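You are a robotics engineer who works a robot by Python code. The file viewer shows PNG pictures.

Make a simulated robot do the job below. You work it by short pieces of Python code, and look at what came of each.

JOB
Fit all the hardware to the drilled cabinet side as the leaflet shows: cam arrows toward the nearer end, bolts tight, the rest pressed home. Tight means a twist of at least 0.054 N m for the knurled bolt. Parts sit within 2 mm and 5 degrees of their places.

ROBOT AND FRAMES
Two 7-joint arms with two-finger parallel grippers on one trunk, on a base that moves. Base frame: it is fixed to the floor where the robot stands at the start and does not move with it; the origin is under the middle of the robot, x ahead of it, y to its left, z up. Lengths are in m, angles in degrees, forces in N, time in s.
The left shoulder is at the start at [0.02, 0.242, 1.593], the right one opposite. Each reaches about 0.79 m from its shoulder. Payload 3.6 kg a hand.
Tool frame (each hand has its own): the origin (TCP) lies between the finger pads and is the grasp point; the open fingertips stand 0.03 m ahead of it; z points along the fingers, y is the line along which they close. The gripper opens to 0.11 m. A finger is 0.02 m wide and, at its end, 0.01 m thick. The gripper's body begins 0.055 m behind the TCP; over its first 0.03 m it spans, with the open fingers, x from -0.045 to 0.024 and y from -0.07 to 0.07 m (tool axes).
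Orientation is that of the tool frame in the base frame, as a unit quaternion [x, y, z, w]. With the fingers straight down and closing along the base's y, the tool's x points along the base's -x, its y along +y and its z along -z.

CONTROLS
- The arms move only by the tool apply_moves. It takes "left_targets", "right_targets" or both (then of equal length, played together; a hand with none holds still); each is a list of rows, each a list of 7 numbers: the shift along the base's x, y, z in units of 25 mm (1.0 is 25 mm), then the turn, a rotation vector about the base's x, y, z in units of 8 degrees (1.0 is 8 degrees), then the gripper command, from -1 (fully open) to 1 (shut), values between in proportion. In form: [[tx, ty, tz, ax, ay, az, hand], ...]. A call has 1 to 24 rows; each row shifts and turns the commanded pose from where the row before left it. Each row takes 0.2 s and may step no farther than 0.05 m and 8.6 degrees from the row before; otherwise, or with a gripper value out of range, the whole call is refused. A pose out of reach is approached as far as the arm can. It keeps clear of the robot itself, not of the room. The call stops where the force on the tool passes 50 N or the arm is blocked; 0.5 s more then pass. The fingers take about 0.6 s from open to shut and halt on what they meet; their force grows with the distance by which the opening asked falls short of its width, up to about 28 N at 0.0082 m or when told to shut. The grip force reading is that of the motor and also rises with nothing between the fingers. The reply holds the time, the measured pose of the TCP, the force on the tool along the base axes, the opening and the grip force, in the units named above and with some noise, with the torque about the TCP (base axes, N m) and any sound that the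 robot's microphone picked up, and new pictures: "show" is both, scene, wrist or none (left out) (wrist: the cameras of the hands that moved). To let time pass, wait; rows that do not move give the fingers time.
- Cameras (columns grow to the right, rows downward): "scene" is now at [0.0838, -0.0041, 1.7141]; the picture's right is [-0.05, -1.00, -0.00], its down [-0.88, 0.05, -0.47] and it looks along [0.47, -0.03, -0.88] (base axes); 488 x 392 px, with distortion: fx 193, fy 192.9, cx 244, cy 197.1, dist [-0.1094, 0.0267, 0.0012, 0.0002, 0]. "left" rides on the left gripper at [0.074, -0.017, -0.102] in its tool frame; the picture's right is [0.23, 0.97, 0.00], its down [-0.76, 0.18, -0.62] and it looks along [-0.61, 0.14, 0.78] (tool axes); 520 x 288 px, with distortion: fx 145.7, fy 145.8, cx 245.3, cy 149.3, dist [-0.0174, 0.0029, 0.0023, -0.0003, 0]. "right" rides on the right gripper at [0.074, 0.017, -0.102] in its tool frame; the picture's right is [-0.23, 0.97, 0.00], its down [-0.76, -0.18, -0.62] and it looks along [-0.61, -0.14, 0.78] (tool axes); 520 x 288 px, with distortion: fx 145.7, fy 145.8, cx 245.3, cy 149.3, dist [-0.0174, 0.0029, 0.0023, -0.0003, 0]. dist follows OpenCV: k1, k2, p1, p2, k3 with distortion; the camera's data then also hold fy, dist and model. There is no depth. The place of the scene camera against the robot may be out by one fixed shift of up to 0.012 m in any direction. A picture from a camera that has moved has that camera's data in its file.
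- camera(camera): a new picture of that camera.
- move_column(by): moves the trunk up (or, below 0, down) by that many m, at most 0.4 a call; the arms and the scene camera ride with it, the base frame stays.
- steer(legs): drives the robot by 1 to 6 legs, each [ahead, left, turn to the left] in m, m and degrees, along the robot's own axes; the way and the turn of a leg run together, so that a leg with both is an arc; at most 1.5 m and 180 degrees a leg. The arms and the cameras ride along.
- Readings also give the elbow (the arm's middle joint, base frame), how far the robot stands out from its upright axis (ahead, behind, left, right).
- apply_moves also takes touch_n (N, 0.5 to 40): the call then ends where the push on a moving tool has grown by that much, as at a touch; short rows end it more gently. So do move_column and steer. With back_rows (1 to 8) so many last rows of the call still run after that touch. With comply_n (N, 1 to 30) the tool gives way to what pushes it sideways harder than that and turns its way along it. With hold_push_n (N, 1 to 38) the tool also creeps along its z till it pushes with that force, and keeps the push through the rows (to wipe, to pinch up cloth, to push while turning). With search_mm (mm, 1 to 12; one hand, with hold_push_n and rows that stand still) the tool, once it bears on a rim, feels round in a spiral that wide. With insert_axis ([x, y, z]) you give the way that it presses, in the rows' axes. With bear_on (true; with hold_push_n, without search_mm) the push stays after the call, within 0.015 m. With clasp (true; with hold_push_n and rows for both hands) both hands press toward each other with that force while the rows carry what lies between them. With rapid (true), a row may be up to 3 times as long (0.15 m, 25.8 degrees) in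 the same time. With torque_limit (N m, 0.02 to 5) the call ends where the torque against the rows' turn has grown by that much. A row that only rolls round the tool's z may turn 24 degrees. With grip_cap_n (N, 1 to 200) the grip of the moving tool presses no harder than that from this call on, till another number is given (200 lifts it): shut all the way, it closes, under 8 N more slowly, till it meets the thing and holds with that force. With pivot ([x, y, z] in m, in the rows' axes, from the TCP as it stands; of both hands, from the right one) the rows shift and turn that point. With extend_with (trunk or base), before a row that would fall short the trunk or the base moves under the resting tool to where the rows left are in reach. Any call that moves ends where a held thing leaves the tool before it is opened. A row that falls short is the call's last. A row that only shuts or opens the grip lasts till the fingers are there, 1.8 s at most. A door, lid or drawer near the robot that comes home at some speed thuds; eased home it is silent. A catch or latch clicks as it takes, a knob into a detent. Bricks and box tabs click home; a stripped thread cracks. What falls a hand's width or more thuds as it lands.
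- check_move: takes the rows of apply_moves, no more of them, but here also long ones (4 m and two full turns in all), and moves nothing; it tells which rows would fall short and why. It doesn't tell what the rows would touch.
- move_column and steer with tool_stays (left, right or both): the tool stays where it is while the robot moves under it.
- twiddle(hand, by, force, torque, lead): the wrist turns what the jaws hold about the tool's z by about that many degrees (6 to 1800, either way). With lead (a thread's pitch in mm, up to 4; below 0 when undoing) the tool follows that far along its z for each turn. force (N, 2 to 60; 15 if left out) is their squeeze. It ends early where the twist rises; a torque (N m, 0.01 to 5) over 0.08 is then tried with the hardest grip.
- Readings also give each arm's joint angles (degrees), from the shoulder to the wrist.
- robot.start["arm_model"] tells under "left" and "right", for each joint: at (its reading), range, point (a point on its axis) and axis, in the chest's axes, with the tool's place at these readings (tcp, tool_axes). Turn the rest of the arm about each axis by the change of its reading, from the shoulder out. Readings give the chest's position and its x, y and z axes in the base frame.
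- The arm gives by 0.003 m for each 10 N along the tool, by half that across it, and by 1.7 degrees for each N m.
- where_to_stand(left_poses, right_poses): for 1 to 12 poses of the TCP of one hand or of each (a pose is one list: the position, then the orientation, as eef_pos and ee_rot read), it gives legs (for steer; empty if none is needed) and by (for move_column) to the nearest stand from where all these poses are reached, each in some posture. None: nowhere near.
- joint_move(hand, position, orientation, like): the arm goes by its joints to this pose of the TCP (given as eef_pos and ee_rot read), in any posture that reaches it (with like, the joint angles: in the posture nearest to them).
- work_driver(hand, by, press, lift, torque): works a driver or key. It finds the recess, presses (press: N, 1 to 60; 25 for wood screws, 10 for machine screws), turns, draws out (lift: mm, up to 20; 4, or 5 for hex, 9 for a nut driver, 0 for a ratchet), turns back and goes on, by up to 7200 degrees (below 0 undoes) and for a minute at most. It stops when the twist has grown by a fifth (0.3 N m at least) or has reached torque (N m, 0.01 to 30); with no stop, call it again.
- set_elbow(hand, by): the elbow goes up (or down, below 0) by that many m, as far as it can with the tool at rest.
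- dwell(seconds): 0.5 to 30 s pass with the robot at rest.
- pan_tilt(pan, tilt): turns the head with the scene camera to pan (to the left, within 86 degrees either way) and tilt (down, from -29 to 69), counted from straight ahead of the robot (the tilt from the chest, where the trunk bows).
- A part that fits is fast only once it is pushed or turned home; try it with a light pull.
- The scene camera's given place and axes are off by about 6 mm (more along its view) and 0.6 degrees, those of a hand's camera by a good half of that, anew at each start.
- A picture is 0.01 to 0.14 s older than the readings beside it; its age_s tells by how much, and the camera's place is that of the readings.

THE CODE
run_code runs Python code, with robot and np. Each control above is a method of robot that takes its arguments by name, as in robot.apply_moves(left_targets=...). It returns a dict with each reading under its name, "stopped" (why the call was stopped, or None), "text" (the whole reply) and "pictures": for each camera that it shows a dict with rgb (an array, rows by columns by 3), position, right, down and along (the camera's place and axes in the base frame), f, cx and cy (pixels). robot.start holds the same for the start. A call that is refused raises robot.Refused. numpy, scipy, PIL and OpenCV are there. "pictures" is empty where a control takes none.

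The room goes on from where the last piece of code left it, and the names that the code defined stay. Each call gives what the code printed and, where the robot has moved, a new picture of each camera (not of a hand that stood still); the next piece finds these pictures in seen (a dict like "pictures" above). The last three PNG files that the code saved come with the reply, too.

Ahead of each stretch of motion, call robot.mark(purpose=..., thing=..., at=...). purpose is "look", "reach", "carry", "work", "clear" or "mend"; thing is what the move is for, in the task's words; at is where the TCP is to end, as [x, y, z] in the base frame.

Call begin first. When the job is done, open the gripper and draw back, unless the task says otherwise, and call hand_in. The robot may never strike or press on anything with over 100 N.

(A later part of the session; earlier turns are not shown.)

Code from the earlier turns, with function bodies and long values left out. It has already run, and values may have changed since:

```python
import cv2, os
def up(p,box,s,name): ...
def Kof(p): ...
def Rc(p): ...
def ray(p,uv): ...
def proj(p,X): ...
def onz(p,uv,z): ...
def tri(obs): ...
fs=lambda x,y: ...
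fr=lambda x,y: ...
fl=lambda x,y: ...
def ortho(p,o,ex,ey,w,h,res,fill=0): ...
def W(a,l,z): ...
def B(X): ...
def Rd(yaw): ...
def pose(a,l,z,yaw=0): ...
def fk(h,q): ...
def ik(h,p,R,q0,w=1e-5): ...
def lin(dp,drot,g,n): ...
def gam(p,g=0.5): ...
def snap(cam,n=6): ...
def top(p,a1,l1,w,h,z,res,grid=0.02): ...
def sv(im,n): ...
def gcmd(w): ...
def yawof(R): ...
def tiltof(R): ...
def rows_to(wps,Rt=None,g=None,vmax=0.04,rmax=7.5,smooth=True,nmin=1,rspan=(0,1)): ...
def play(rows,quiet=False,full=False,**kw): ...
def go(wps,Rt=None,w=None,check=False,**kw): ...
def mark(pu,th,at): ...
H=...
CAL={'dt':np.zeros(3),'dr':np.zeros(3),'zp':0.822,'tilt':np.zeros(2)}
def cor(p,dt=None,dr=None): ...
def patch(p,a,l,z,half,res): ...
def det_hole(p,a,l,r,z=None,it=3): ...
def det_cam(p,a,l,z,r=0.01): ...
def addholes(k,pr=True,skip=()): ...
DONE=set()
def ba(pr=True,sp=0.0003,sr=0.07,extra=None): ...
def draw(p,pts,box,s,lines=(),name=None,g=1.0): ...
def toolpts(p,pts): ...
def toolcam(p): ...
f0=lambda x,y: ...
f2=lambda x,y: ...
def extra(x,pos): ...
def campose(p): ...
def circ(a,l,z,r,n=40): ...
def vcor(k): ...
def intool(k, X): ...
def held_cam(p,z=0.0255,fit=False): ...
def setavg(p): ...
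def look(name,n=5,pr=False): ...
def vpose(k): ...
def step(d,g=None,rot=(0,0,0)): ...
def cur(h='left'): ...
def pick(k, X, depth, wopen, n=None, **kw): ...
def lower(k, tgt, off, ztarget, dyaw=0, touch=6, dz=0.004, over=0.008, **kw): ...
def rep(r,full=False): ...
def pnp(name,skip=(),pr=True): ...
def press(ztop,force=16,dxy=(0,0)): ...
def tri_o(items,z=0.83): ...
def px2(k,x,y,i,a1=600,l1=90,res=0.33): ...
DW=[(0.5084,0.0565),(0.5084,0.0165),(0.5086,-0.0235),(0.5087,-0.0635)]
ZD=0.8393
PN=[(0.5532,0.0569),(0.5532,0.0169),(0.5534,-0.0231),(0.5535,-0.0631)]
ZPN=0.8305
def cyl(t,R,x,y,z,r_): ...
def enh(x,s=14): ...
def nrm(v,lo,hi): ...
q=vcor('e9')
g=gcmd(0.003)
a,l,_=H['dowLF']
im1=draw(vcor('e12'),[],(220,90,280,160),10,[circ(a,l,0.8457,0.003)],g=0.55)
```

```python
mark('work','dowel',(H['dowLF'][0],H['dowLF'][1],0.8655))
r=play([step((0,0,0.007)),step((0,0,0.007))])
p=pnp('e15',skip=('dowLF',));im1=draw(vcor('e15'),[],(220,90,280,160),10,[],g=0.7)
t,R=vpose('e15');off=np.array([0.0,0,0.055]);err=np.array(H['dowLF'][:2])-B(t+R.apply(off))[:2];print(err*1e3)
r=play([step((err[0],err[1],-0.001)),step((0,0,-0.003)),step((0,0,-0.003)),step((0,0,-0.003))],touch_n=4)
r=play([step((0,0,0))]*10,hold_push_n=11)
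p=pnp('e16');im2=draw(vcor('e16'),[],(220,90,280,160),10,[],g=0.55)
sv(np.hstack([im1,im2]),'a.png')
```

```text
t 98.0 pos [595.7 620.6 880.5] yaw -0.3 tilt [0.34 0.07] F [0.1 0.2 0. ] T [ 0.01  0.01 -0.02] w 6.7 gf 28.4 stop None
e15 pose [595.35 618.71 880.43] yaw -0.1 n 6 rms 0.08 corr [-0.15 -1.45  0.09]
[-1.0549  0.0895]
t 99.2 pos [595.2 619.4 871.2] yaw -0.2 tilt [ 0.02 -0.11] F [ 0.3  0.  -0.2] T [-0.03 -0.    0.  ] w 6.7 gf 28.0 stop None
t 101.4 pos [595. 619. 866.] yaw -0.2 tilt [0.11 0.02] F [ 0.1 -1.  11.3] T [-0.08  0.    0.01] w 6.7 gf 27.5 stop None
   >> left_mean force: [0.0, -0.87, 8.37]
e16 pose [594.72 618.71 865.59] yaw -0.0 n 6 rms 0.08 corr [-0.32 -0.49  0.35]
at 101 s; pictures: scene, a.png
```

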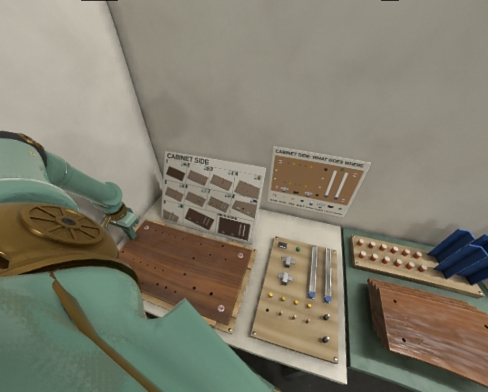

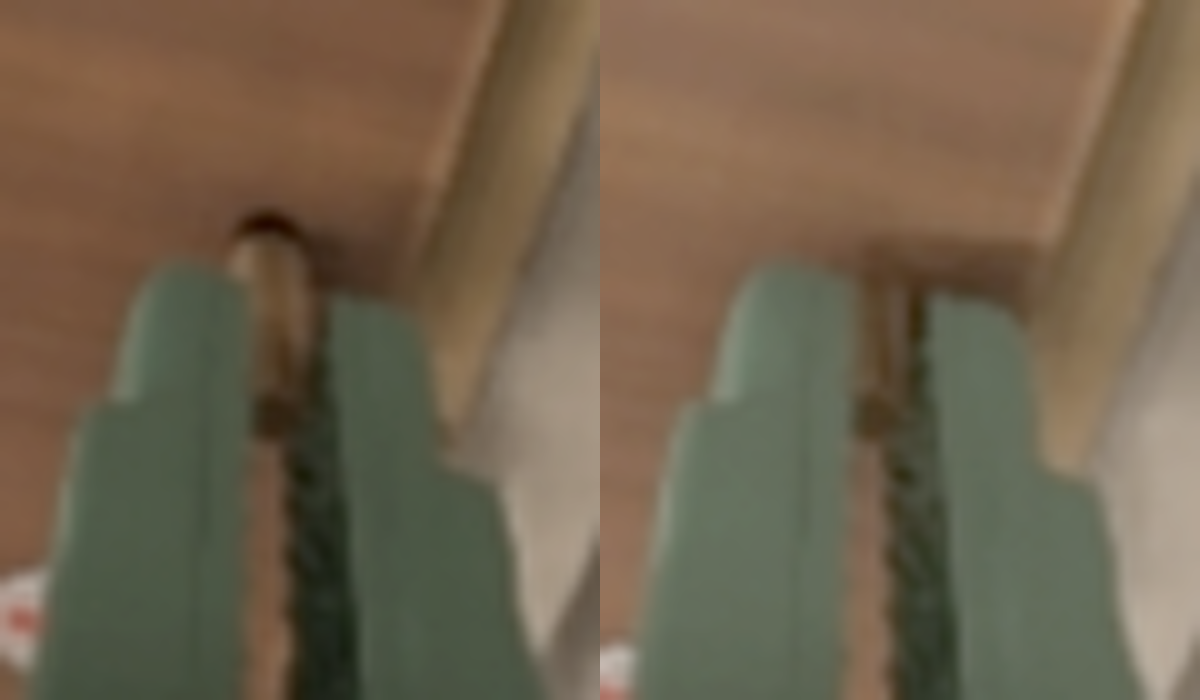

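```python
r=play([step((0,0,0.003)),step((0,0,0.0032)),step((0,0,0)),step((0,0,0)),step((0,0,0))])
p=pnp('e17')
# panel thickness from the side views
ims=[]
for k,box in (('a3',(190,40,330,130)),('e0',(300,35,440,125)),('c2',(190,40,330,130)),('b2',(230,0,370,90))):
    ims.append(draw(vcor(k),[],box,5,g=0.6))
sv(np.vstack([np.hstack(ims[:2]),np.hstack(ims[2:])]),'a.png')
```

```text
t 102.8 pos [594.4 618.9 867.1] yaw -0.2 tilt [0.22 0.05] F [1.6 0.6 0. ] T [ 0.02 -0.09  0.03] w 6.7 gf 27.7 stop None
   >> left_mean force: [1.69, -0.43, -0.81]
e17 pose [594.56 618.89 866.76] yaw -0.1 n 6 rms 0.08 corr [-0.08 -0.42  0.91]
at 103 s; pictures: scene, a.png
```

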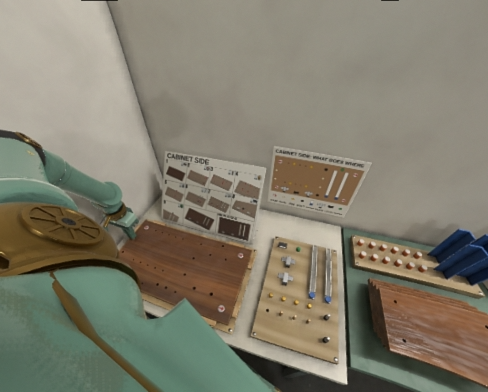

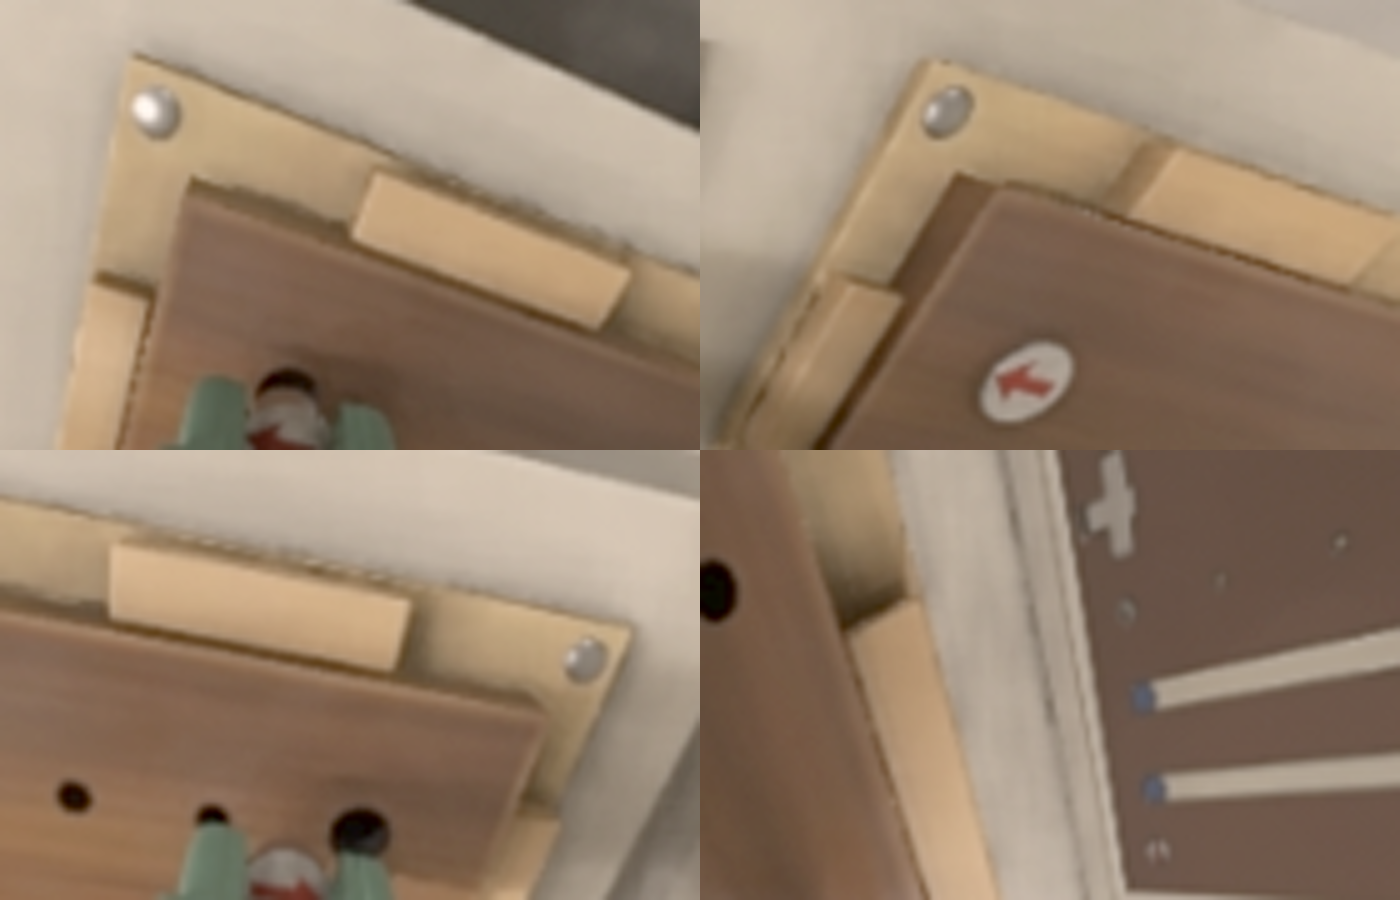

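```python
q=vcor('e0');Xt=onz(q,(300+(1000-700+.5)/5-.5,35+188.5/5-.5),CAL['zp'])
for th_ in (0.016,0.018,0.02): print(th_,(proj(q,Xt-[0,0,th_])-[300,35]+.5)*5+[700,0])
r=play([step((0,0,-0.0018))])
def release_to(g,yaw,w0,w1,thing,zg,zc=0.91,lead=0.0,**kw):
    # open a little where we stand, rise, and travel to the next hover in one call
    t0=B(cur()[0]);mark('clear',thing[0],(t0[0],t0[1],zc))
    play([step((0,0,0),gcmd(w0))],quiet=True)
    mark('reach',thing[1],(g[0],g[1],zg))
    rows=rows_to([(t0[0],t0[1],zc),(g[0],g[1],zc),g],yaw,gcmd(w1),vmax=0.048,rspan=(0.2,0.9))
    zz=t0[2]
    for q_ in rows:
        if zz>zc-0.012: break
        q_[6]=gcmd(w0);zz+=q_[2]*0.025
    c=robot.check_move(left_targets=[[float(x) for x in q] for q in rows[:24]])['text'];assert c.startswith('every'),c
    return play(rows,full=True)
r=release_to((DW[1][0],DW[1][1],0.882),0.0,0.016,0.017,('dowel','dowel'),0.859)
p=pnp('f0');q=vcor('f0')
draw(q,[],(220,90,280,160),10,[circ(*DW[1],ZD,0.003)],'a.png',g=0.7);
```

```text
0.016 [956.0917 173.4235]
0.018 [951.0219 171.7062]
0.02 [946.0489 170.0225]
t 103.2 pos [594.9 619.6 866.7] yaw -0.1 tilt [0. 0.] F [ 0.8 -0.3 -0.2] T [ 0.01 -0.03  0.01] w 6.7 gf 28.0 stop None
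t 107.8 pos [504.7  14.7 882.4] yaw -0.1 tilt [0.31 0.18] F [-0.1  0.6  0.7] T [-0.01  0.02  0.  ] w 16.7 gf 0.0 stop None
   q [47.4, 30.1, -83.4, 112.3, 81.3, -108.2, 138.9] elbow [0.557 0.294 1.098] chest [0.2042 0.0465 1.3026]
f0 pose [505.94  14.25 882.23] yaw -0.1 n 5 rms 0.11 corr [0.5  0.03 0.16]
at 108 s; pictures: scene, left, a.png
```

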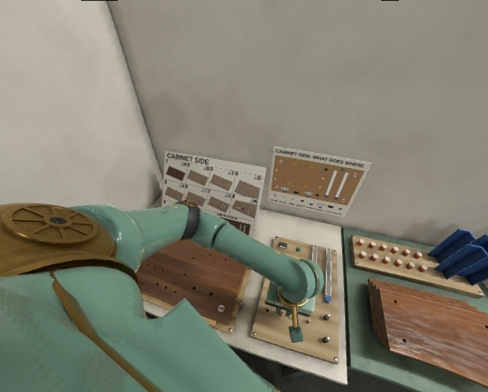

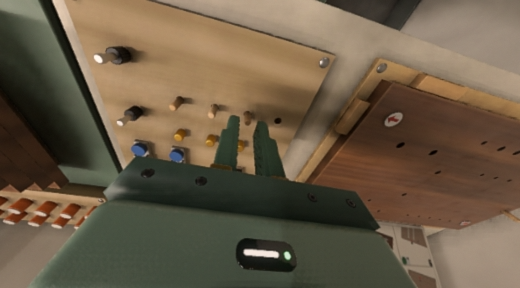

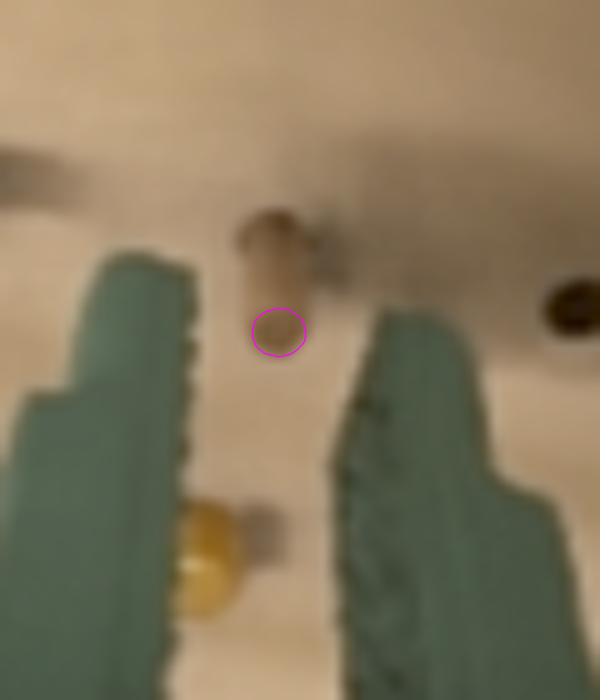

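```python
def dowel_pick_carry(i,k,hole,lside=0.0):
    r=pick(k+'0',W(DW[i][0],DW[i][1],ZD),0.010,0.016)
    p=pnp(k+'1');e=intool(k+'1',W(*DW[i],ZD));print('top in tool',e*1e3)
    assert 0.005<r['left_width']<0.008
    a,l,_=H[hole];t0=B(cur()[0])
    mark('carry','dowel',(a,l,0.8655))
    r=go([(t0[0],t0[1],0.915),(a,l-lside-0.012,0.915),(a,l-lside,0.885)],0.0,check=True,full=True,vmax=0.048)
    p=pnp(k+'2',skip=(hole,));q=vcor(k+'2');t,R=vpose(k+'2')
    im2=draw(q,[],(220,90,280,160),10,[],g=0.6)
    im3=draw(q,[],(220,90,280,160),10,[circ(a,l,CAL['zp'],0.004),cyl(t,R,e[0],0,e[2],.003),cyl(t,R,e[0],0,e[2]+0.034,.0039)],g=0.6)
    sv(np.hstack([im2,im3]),'a.png');return e
e=dowel_pick_carry(1,'f','dowLN',0.002)
```

```text
shift [  2.361    2.1636 -22.9316]
t 109.2 pos [509.1  16.2 860.8] yaw -0.2 tilt [0.18 0.27] F [0.8 0.1 0.7] T [-0.02  0.01  0.02] w 6.7 gf 28.2 stop None
   >> left_mean force: [0.27, -0.05, 0.2]
f1 pose [509.25  16.78 859.71] yaw -0.3 n 4 rms 0.12 corr [-0.2  -0.06 -0.34]
top in tool [ 0.9196 -0.363  20.4077]
t 113.4 pos [530.2 616.6 883.7] yaw 0.3 tilt [-0.2  -0.16] F [-0.  -0.4  0.5] T [0.01 0.04 0.  ] w 6.7 gf 27.5 stop None
   q [38.2, 103.1, -106.8, 87.5, 133.1, -26.6, -11.4] elbow [0.417 0.553 1.332] chest [0.204  0.0466 1.3035]
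f2 pose [530.35 616.14 883.61] yaw 0.3 n 10 rms 0.13 corr [-0.02  0.2   0.76]
at 113 s; pictures: scene, left, a.png
```

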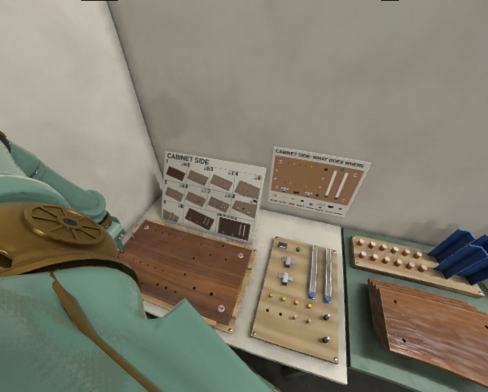

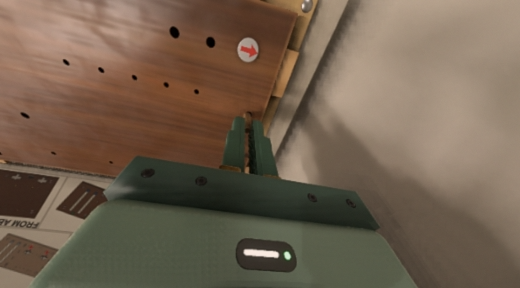

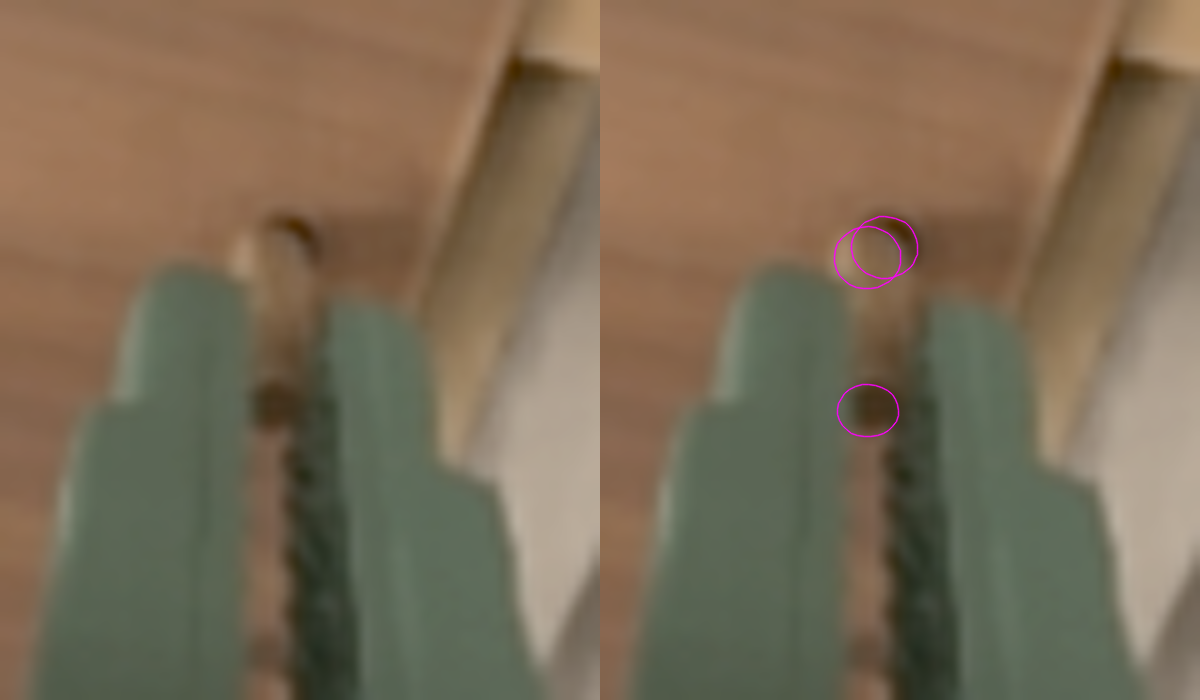

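```python
def dowel_seat(k,hole,e,dx=0.0002):
    off=np.array([e[0]+dx,0,e[2]+0.035]);zt=0.8456+e[2]
    r=lower(k+'2',H[hole],off,zt,touch=8,dz=0.003,over=0.006)
    DONE.add(hole);p=pnp(k+'3');z=vpose(k+'3')[0][2];print('above seat by %.1f mm'%((z-zt)*1e3))
    sv(draw(vcor(k+'3'),[],(220,90,280,160),8,[],g=0.55),'b.png')
    return z-zt<0.0012
if dowel_seat('f','dowLN',e):
    r=release_to((DW[2][0]+0.001,DW[2][1]+0.001,0.882),0.0,0.016,0.017,('dowel','dowel'),0.859)
    p=pnp('g0');q=vcor('g0')
    draw(q,[],(220,90,280,160),10,[circ(*DW[2],ZD,0.003)],'a.png',g=0.7);
```

```text
err [1.3512 2.4236] z 883.6 yaw 0.3 tilt [-0.2206 -0.2305] -> [-0.2206 -0.2305]
t 115.7 pos [531.1 620.  865.9] yaw 0.3 tilt [-0.2  -0.16] F [ 0.4 -0.7  1.6] T [-0.04 -0.06 -0.01] w 6.7 gf 28.2 stop touch in row 9 (
f3 pose [531.95 619.   865.79] yaw 0.3 n 9 rms 0.15 corr [-0.27 -0.32  0.33]
above seat by -0.2 mm
t 120.5 pos [509.5 -23.1 883.2] yaw 0.1 tilt [0.22 0.05] F [-0.9 -0.1  0.7] T [ 0.01 -0.02  0.  ] w 17.2 gf 0.1 stop None
   q [45.9, 23.1, -79.4, 105.6, 82.0, -112.0, 138.4] elbow [0.546 0.261 1.084] chest [0.2042 0.0464 1.3038]
g0 pose [509.37 -23.1  882.54] yaw 0.1 n 3 rms 0.08 corr [-0.05  0.13  0.25]
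at 120 s; pictures: scene, left, b.png, a.png
```

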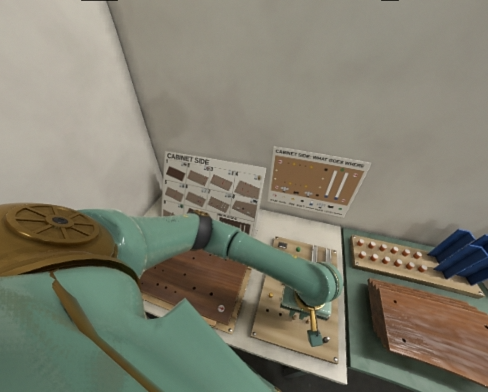

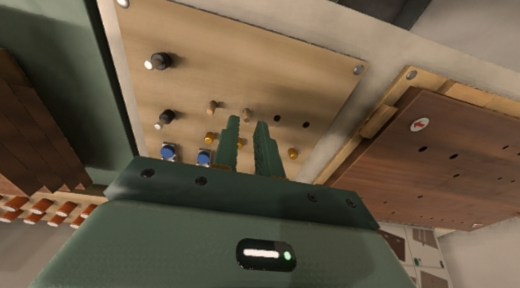

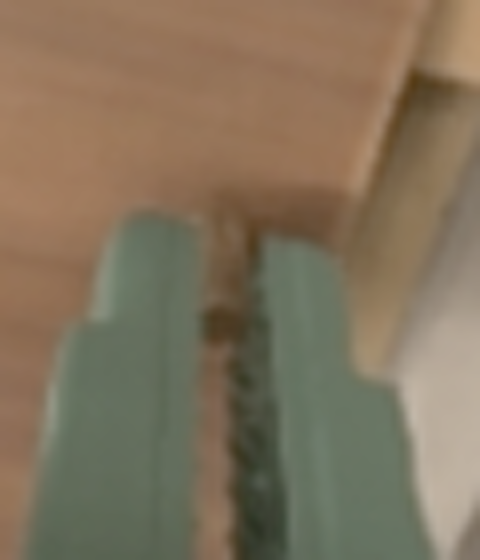

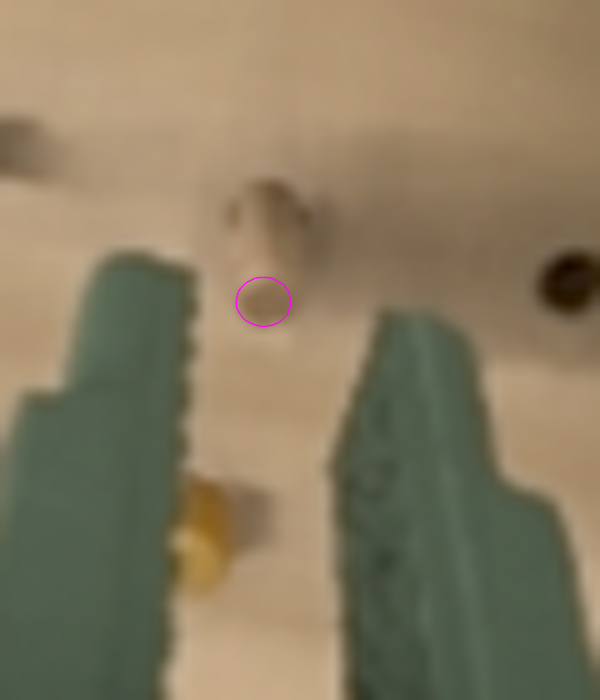

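```python
e=dowel_pick_carry(2,'g','dowRF')
```

```text
shift [ -0.8259  -0.4254 -23.236 ]
t 121.9 pos [508.6 -24.  860. ] yaw 0.1 tilt [0.31 0.18] F [-0.1  0.6  0.2] T [-0.    0.01 -0.02] w 6.6 gf 28.0 stop None
   >> left_mean force: [-0.08, 0.07, -0.04]
g1 pose [509.34 -23.65 859.67] yaw 0.1 n 3 rms 0.09 corr [ 0.08 -0.08 -0.14]
top in tool [ 0.8469  0.0922 20.3625]
t 124.9 pos [596.1 349.6 887.7] yaw 0.0 tilt [-0.29 -0.29] F [ 0.9  0.1 -0.2] T [-0.03 -0.04 -0.01] w 6.6 gf 27.8 stop None
   q [27.0, 86.7, -68.9, 116.0, 79.6, -60.6, 78.1] elbow [0.473 0.53  1.263] chest [0.204  0.0465 1.3037]
g2 pose [596.1  348.64 886.58] yaw -0.0 n 15 rms 0.14 corr [-0.5  -0.37  0.69]
at 125 s; pictures: scene, left, a.png
```

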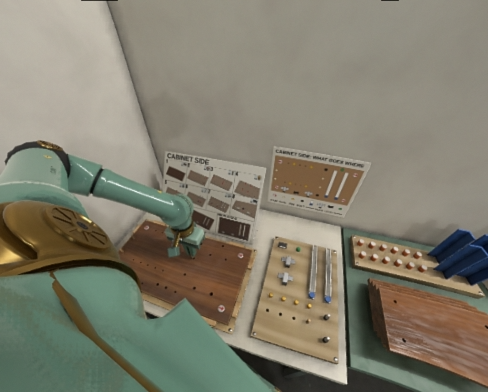

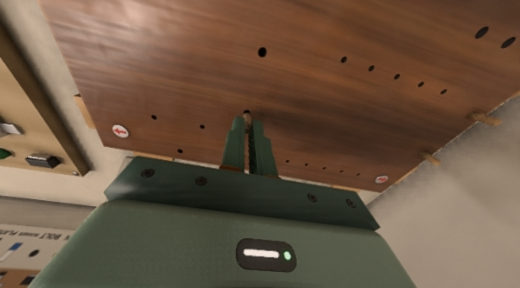

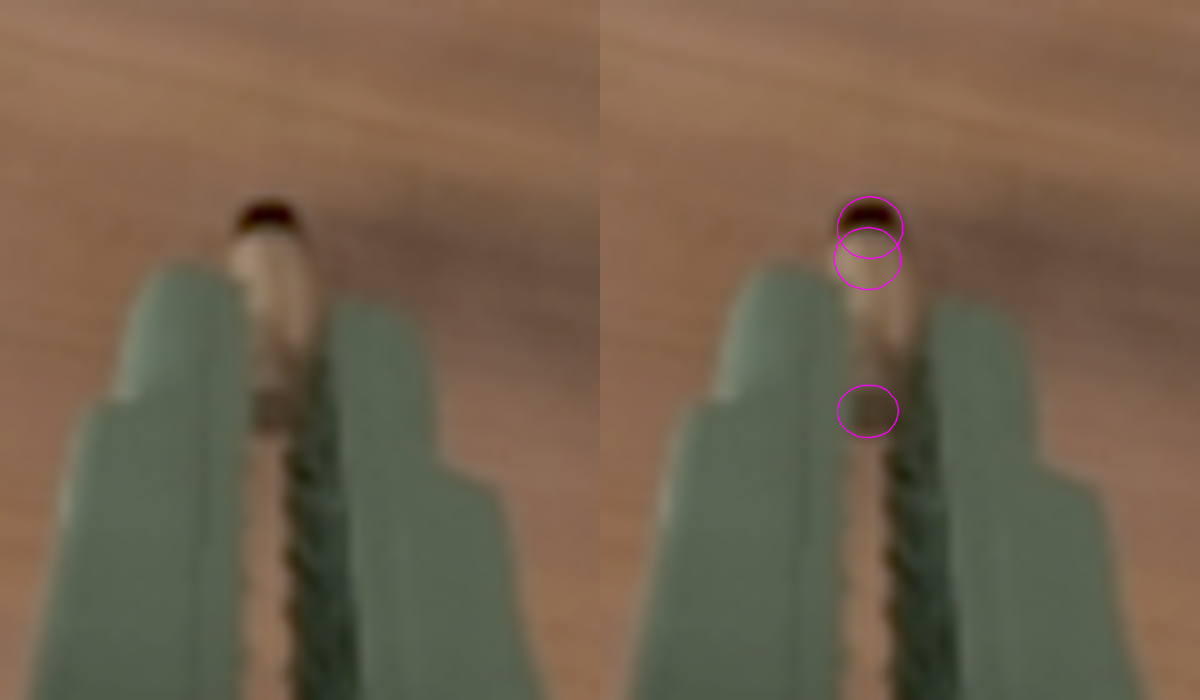

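```python
if dowel_seat('g','dowRF',e,0):
    r=release_to((DW[3][0],DW[3][1],0.882),0.0,0.016,0.017,('dowel','dowel'),0.859)
    p=pnp('h0');q=vcor('h0')
    draw(q,[],(220,90,280,160),10,[circ(*DW[3],ZD,0.003)],'a.png',g=0.7);
```

```text
err [0.1002 0.1618] z 886.6 yaw -0.0 tilt [-0.2416 -0.2529] -> [-0. -0.]
t 127.3 pos [596.  348.6 865.6] yaw -0.1 tilt [ 0.25 -0.07] F [-0.6  1.1  1.9] T [ 0.01 -0.01 -0.01] w 6.6 gf 27.6 stop touch in row 9 (
g3 pose [596.13 348.32 865.69] yaw -0.0 n 13 rms 0.12 corr [-0.8   0.12  0.52]
above seat by -0.3 mm
t 130.9 pos [506.4 -65.5 884.5] yaw 0.1 tilt [0.18 0.27] F [-0.1 -0.1  0. ] T [-0.02  0.02  0.02] w 16.8 gf 0.1 stop None
   q [46.8, 15.3, -78.3, 97.8, 82.5, -113.6, 138.1] elbow [0.54  0.221 1.083] chest [0.2042 0.0465 1.3037]
h0 pose [507.54 -65.87 883.65] yaw -0.0 n 3 rms 0.10 corr [ 0.5  -0.11 -0.06]
at 131 s; pictures: scene, left, b.png, a.png
```

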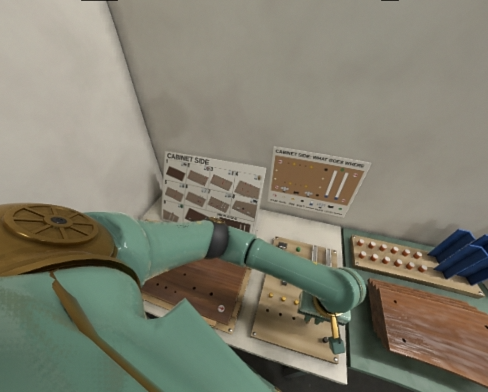

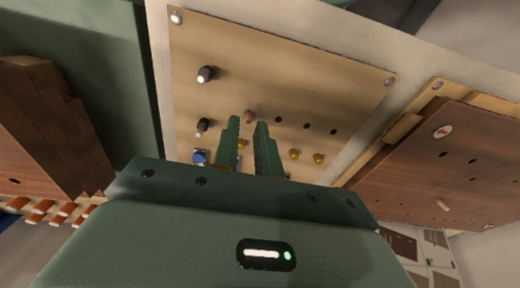

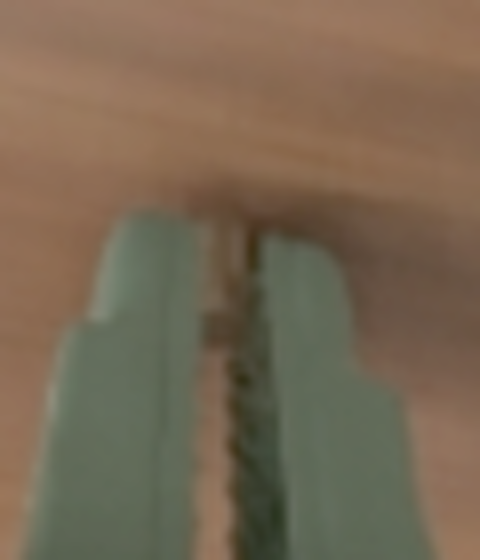

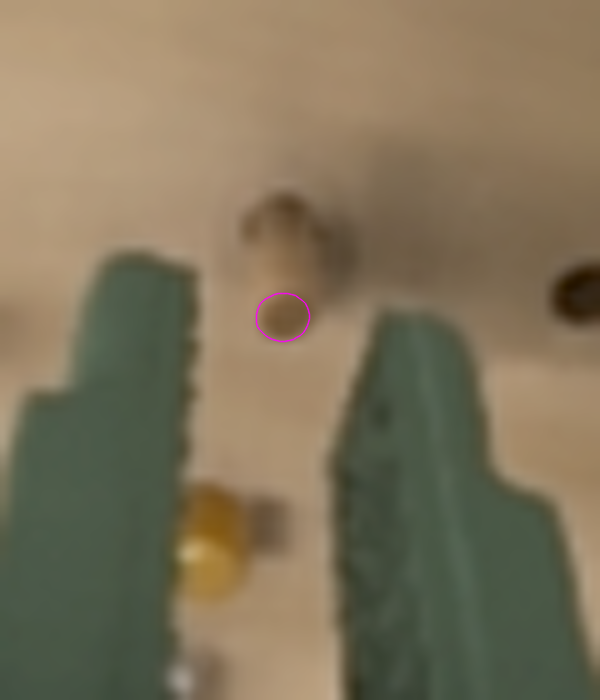

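```python
e=dowel_pick_carry(3,'h','dowRN')
```

```text
shift [  1.0899   2.298  -24.3538]
t 132.4 pos [509.  -62.7 857.6] yaw 0.1 tilt [ 0.14 -0.09] F [ 0.5 -1.6  0.7] T [-0.11 -0.    0.03] w 6.7 gf 28.5 stop None
   >> left_mean force: [-0.57, -1.12, 0.1]
h1 pose [509.02 -62.65 857.86] yaw 0.1 n 2 rms 0.12 corr [0.23 0.05 0.19]
top in tool [ 0.3796 -0.8276 18.5648]
t 135.6 pos [531.6 350.3 886.3] yaw 0.0 tilt [-0.27  0.18] F [-1.4 -0.3  1.1] T [-0.03 -0.01  0.  ] w 6.7 gf 28.3 stop None
   q [21.0, 91.2, -73.0, 126.6, 64.9, -55.8, 90.6] elbow [0.461 0.539 1.285] chest [0.2041 0.0465 1.3035]
h2 pose [531.05 350.46 885.78] yaw -0.0 n 14 rms 0.09 corr [-0.14  0.95  0.88]
at 136 s; pictures: scene, left, a.png
```

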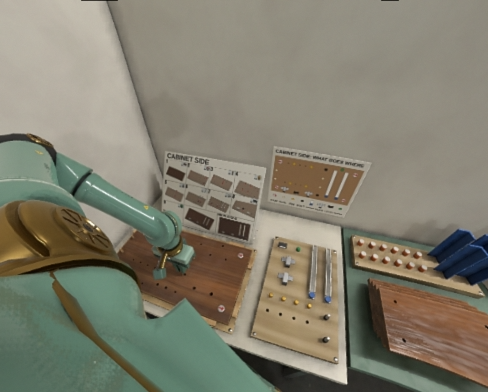

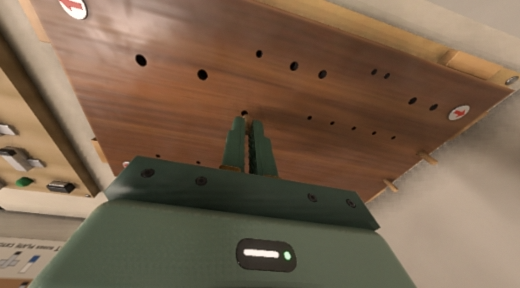

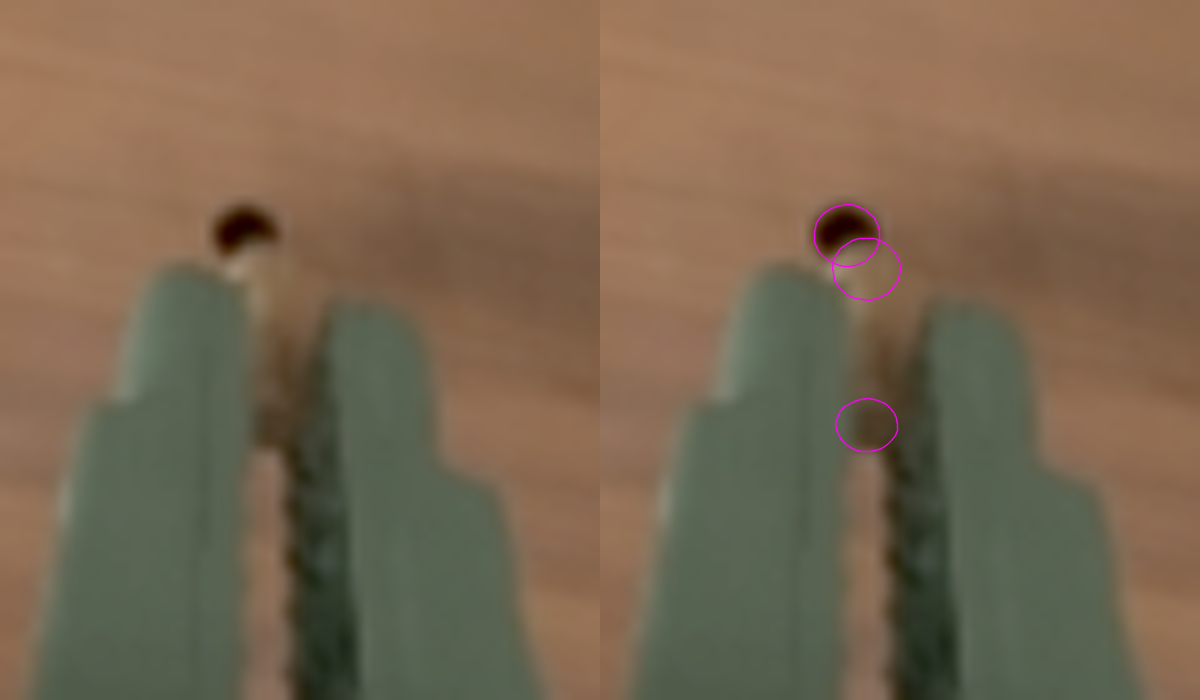

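```python
if dowel_seat('h','dowRN',e,0):
    r=release_to((PN[0][0],PN[0][1],0.874),0.0,0.016,0.020,('dowel','shelf pin'),0.8525)
    p=pnp('i0');q=vcor('i0')
    im1=draw(q,[],(220,90,280,160),10,[circ(*PN[0],ZPN,0.0052),circ(*PN[0],0.8171,0.0055)],g=0.7)
    im2=draw(q,[],(220,90,280,160),10,[],g=0.7);sv(np.hstack([im1,im2]),'a.png')
p=snap('scene',8)
src=np.float32([[274.7,156.0],[363.4,170.9],[346.9,205.6],[270.6,190.2]]);dst=np.float32([[50,50],[1250,50],[1250,700],[50,700]])
sv(cv2.warpPerspective(p['rgb'],cv2.getPerspectiveTransform(src,dst),(1300,760),flags=cv2.INTER_CUBIC),'c.png')
```

```text
err [ 1.1196 -2.0916] z 885.8 yaw -0.0 tilt [-0.2371  0.2005] -> [-0.2371  0.2005]
t 137.9 pos [532.4 348.6 864.3] yaw 0.1 tilt [-0.29  0.29] F [-0.8  0.8  0.9] T [-0.04  0.01  0.04] w 6.7 gf 28.2 stop touch in row 9 (
h3 pose [532.25 348.   864.03] yaw -0.0 n 14 rms 0.10 corr [-0.31 -0.14 -0.17]
above seat by -0.1 mm
t 140.9 pos [554.5  55.  875.4] yaw -0.1 tilt [0.2  0.16] F [ 0.1 -0.1 -0.1] T [ 0.01 -0.03  0.  ] w 19.7 gf 0.1 stop None
   q [40.1, 36.8, -71.5, 110.7, 80.1, -107.9, 125.8] elbow [0.54  0.342 1.093] chest [0.2043 0.0466 1.3035]
i0 pose [554.07  54.66 875.46] yaw -0.1 n 4 rms 0.12 corr [-0.84  0.1   0.42]
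at 141 s; pictures: scene, left, b.png, a.png, c.png
```

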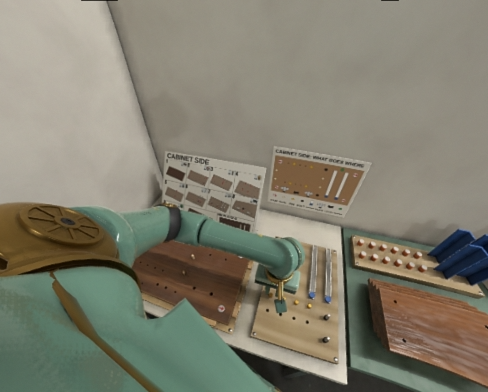

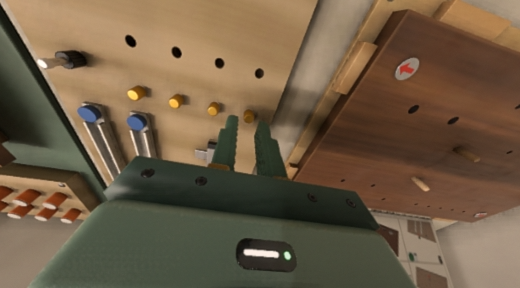

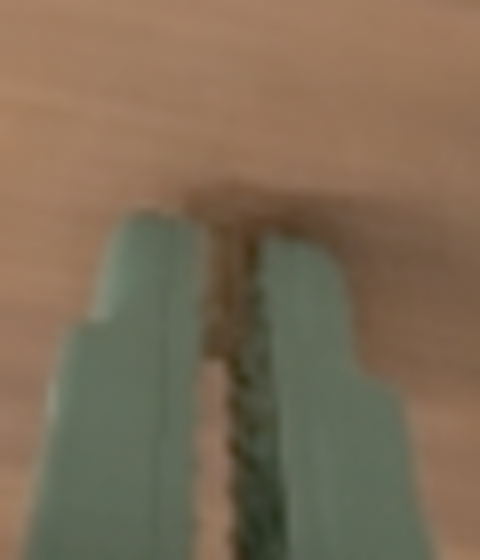

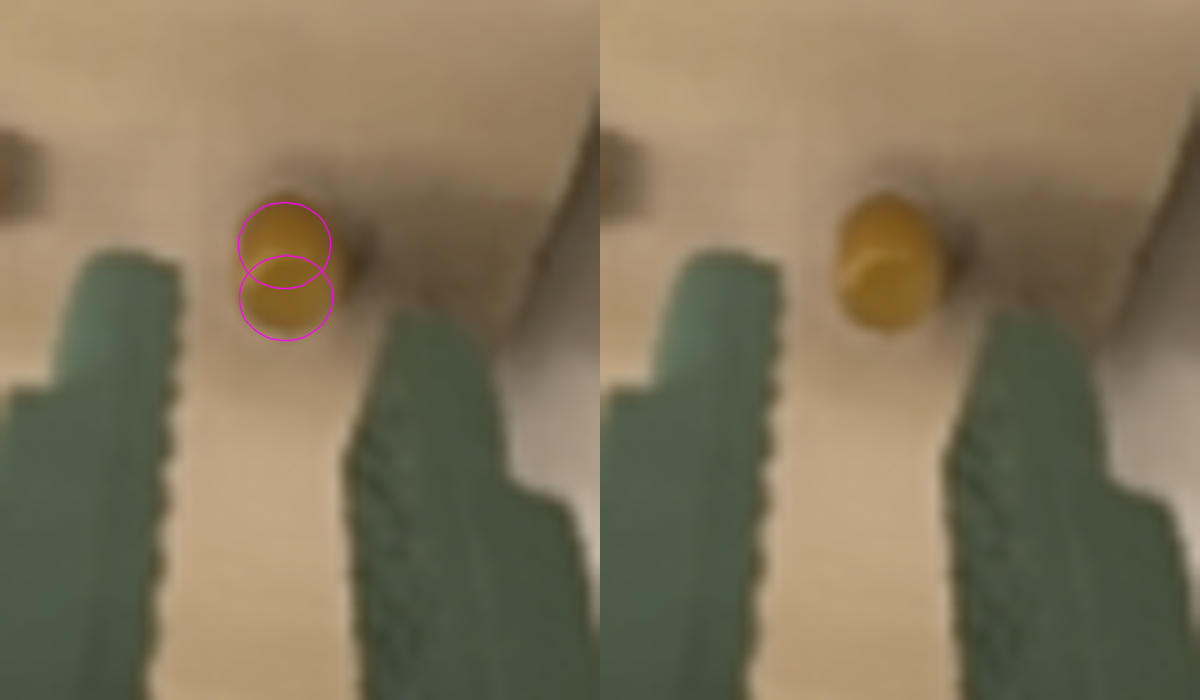

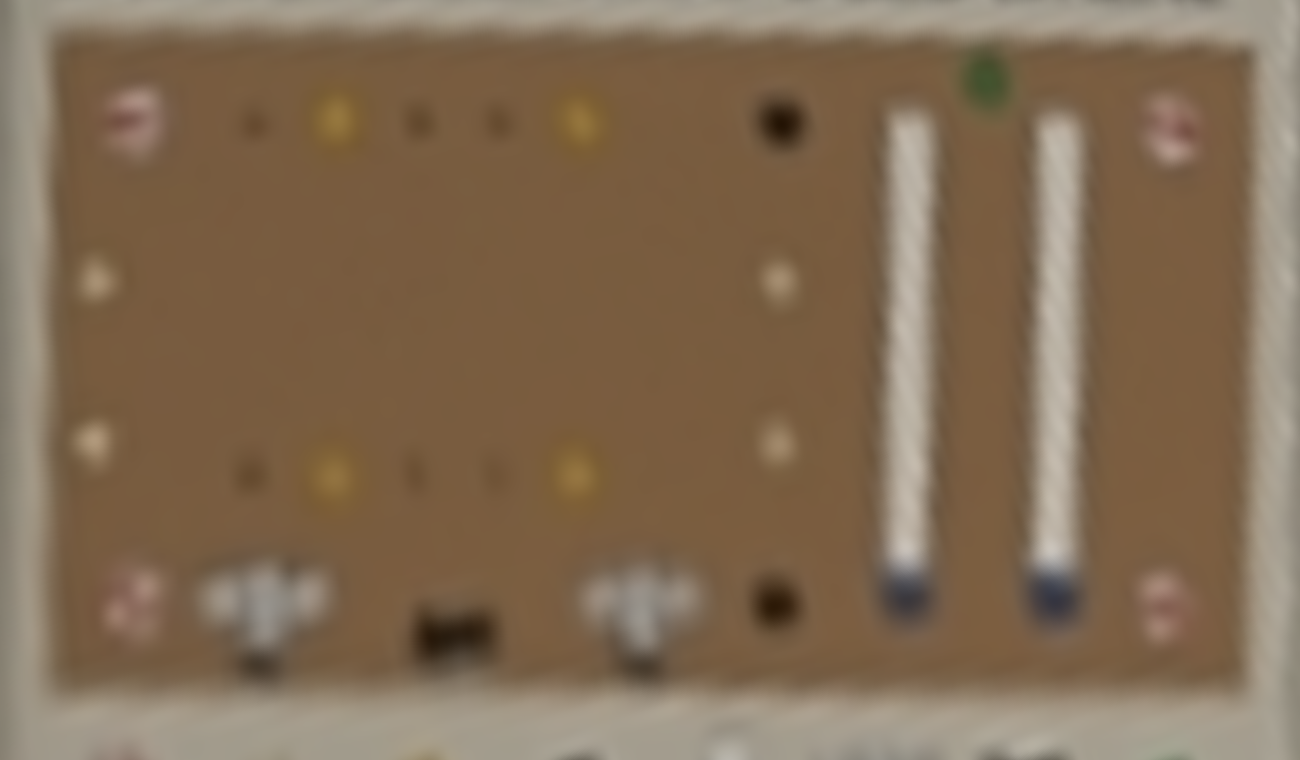

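```python
def hull_mask(q,pts,box,s=8):
    uv=(proj(q,pts)-box[:2]+0.5)*s-0.5;m=np.zeros(((box[3]-box[1])*s,(box[2]-box[0])*s),np.uint8)
    cv2.fillConvexPoly(m,cv2.convexHull(np.round(uv*16).astype(np.int32)),255,cv2.LINE_AA,4)
    return cv2.GaussianBlur(cv2.resize(m.astype(np.float32)/255,None,fx=1/s,fy=1/s,interpolation=cv2.INTER_AREA),(0,0),0.6)
def det_pin(k,a,l,z0=0.8171,z1=0.8305,r_=0.0058):
    q=vcor(k);u,v=proj(q,W(a,l,(z0+z1)/2)).round().astype(int);box=np.array([u-10,v-12,u+11,v+13])
    x=q['rgb'][box[1]:box[3],box[0]:box[2]].astype(float);y=1-x[...,2]/np.maximum(x[...,0],1)
    y=np.where(x[...,0]>x[...,1],y,0);w=np.clip((y-0.5)/0.22,0,1)
    g=np.mgrid[:w.shape[0],:w.shape[1]];c=np.array([(w*g[1]).sum(),(w*g[0]).sum()])/w.sum()
    for i in range(3):
        m=hull_mask(q,np.vstack([circ(a,l,z0,r_),circ(a,l,z1-0.001,r_),circ(a,l,z1,r_-0.001)]),box);c2=np.array([(m*g[1]).sum(),(m*g[0]).sum()])/m.sum()
        zm=(z0+z1)/2;uv=proj(q,W(a,l,zm));a,l=B(onz(q,uv+c-c2,zm))[:2]
    print('pin at',round(a*1e3,2),round(l*1e3,2),'area ratio %.2f'%(w.sum()/m.sum()));return a,l
def pin_pick_carry(i,k,hole):
    a0,l0=det_pin(k+'0',*PN[i]);assert np.hypot(a0-PN[i][0],l0-PN[i][1])<0.002
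    r=pick(k+'0',W(a0,l0,ZPN),0.009,0.019)
    p=pnp(k+'1');e=intool(k+'1',W(a0,l0,ZPN));print('top in tool',e*1e3)
    assert 0.008<r['left_width']<0.013
    a,l,_=H[hole];t0=B(cur()[0])
    mark('carry','shelf pin',(a,l,0.857))
    r=go([(t0[0],t0[1],0.905),(a,l-0.01,0.905),(a,l,0.875)],0.0,check=True,full=True,vmax=0.048)
    p=pnp(k+'2',skip=(hole,));q=vcor(k+'2');t,R=vpose(k+'2')
    im2=draw(q,[],(220,90,280,160),10,[],g=0.6)
    im3=draw(q,[],(220,90,280,160),10,[circ(a,l,CAL['zp'],0.0025),cyl(t,R,e[0],0,e[2],.0048),cyl(t,R,e[0],0,e[2]+0.0134,.0058)],g=0.6)
    sv(np.hstack([im2,im3]),'a.png');return e
e=pin_pick_carry(0,'i','pF1')
```

```text
pin at 552.11 57.76 area ratio 1.07
shift [ -2.0311   3.0205 -23.9558]
t 142.3 pos [551.2  57.  852.1] yaw -0.1 tilt [0.22 0.05] F [-0.3 -0.2  0.2] T [-0.01 -0.   -0.01] w 10.7 gf 28.0 stop None
   >> left_mean force: [0.4, 0.08, -0.1]
i1 pose [551.37  56.79 850.96] yaw -0.1 n 3 rms 0.08 corr [ 0.13 -0.01 -0.1 ]
top in tool [-0.6653  0.9175 20.4694]
t 146.0 pos [658.4 527.5 873.9] yaw 0.0 tilt [-0.09 -0.14] F [ 0.4 -0.7 -0.3] T [ 0.01 -0.03  0.  ] w 10.7 gf 27.9 stop None
   q [19.9, 89.8, -66.2, 81.2, 112.7, -47.7, 23.2] elbow [0.467 0.538 1.278] chest [0.2042 0.0466 1.3035]
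i2 pose [658.54 528.41 873.98] yaw -0.2 n 4 rms 0.21 corr [-0.78  1.02  1.11]
at 146 s; pictures: scene, left, a.png
```

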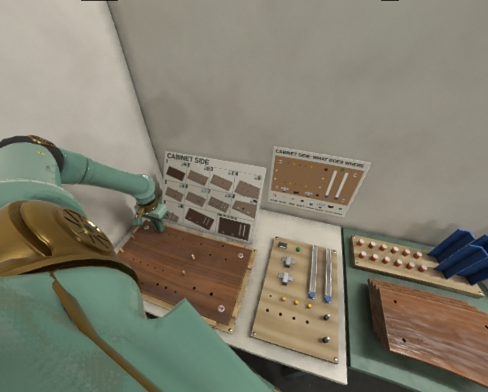

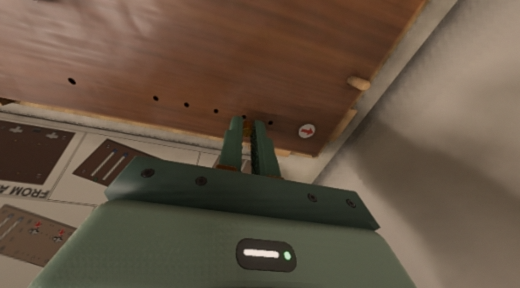

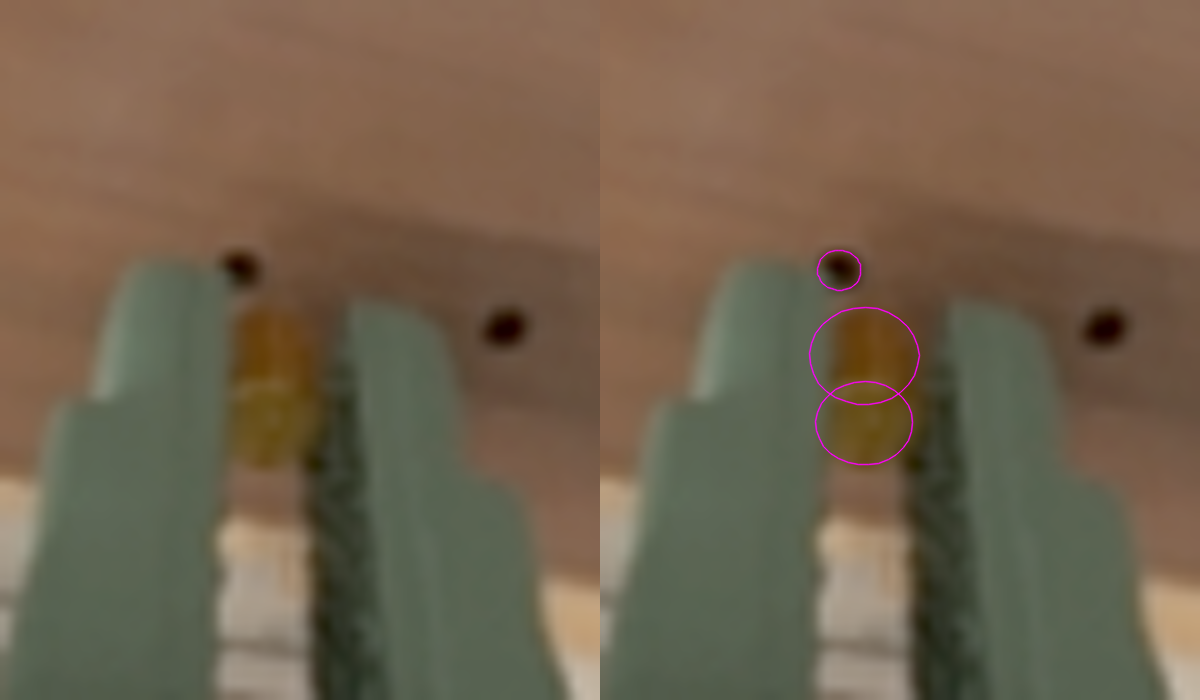

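```python
off=np.array([e[0],0,e[2]+0.022]);zt=CAL['zp']+0.0134+e[2]
r=lower('i2',H['pF1'],off,zt,touch=5,dz=0.003,over=0.005)
p=pnp('i3',skip=('pF1',));t,R=vpose('i3');print('above seat %.1f'%((t[2]-zt)*1e3),'lateral',(B(t+R.apply(off))[:2]-H['pF1'][:2])*1e3)
draw(vcor('i3'),[],(220,90,280,160),10,[],'a.png',g=0.55);
```

```text
err [-0.8276 -3.1543] z 874.0 yaw -0.2 tilt [-0.1814 -0.0531] -> [-0.1814 -0.0531]
t 148.0 pos [656.2 524.3 858.4] yaw 0.0 tilt [-0.22 -0.05] F [-0.2  1.1  0.8] T [0.06 0.02 0.  ] w 10.7 gf 28.0 stop touch in row 8 (
i3 pose [657.62 524.92 857.27] yaw -0.2 n 5 rms 0.23 corr [0.16 0.66 0.13]
above seat 0.7 lateral [-0.1091 -0.3325]
at 148 s; pictures: scene, left, a.png
```

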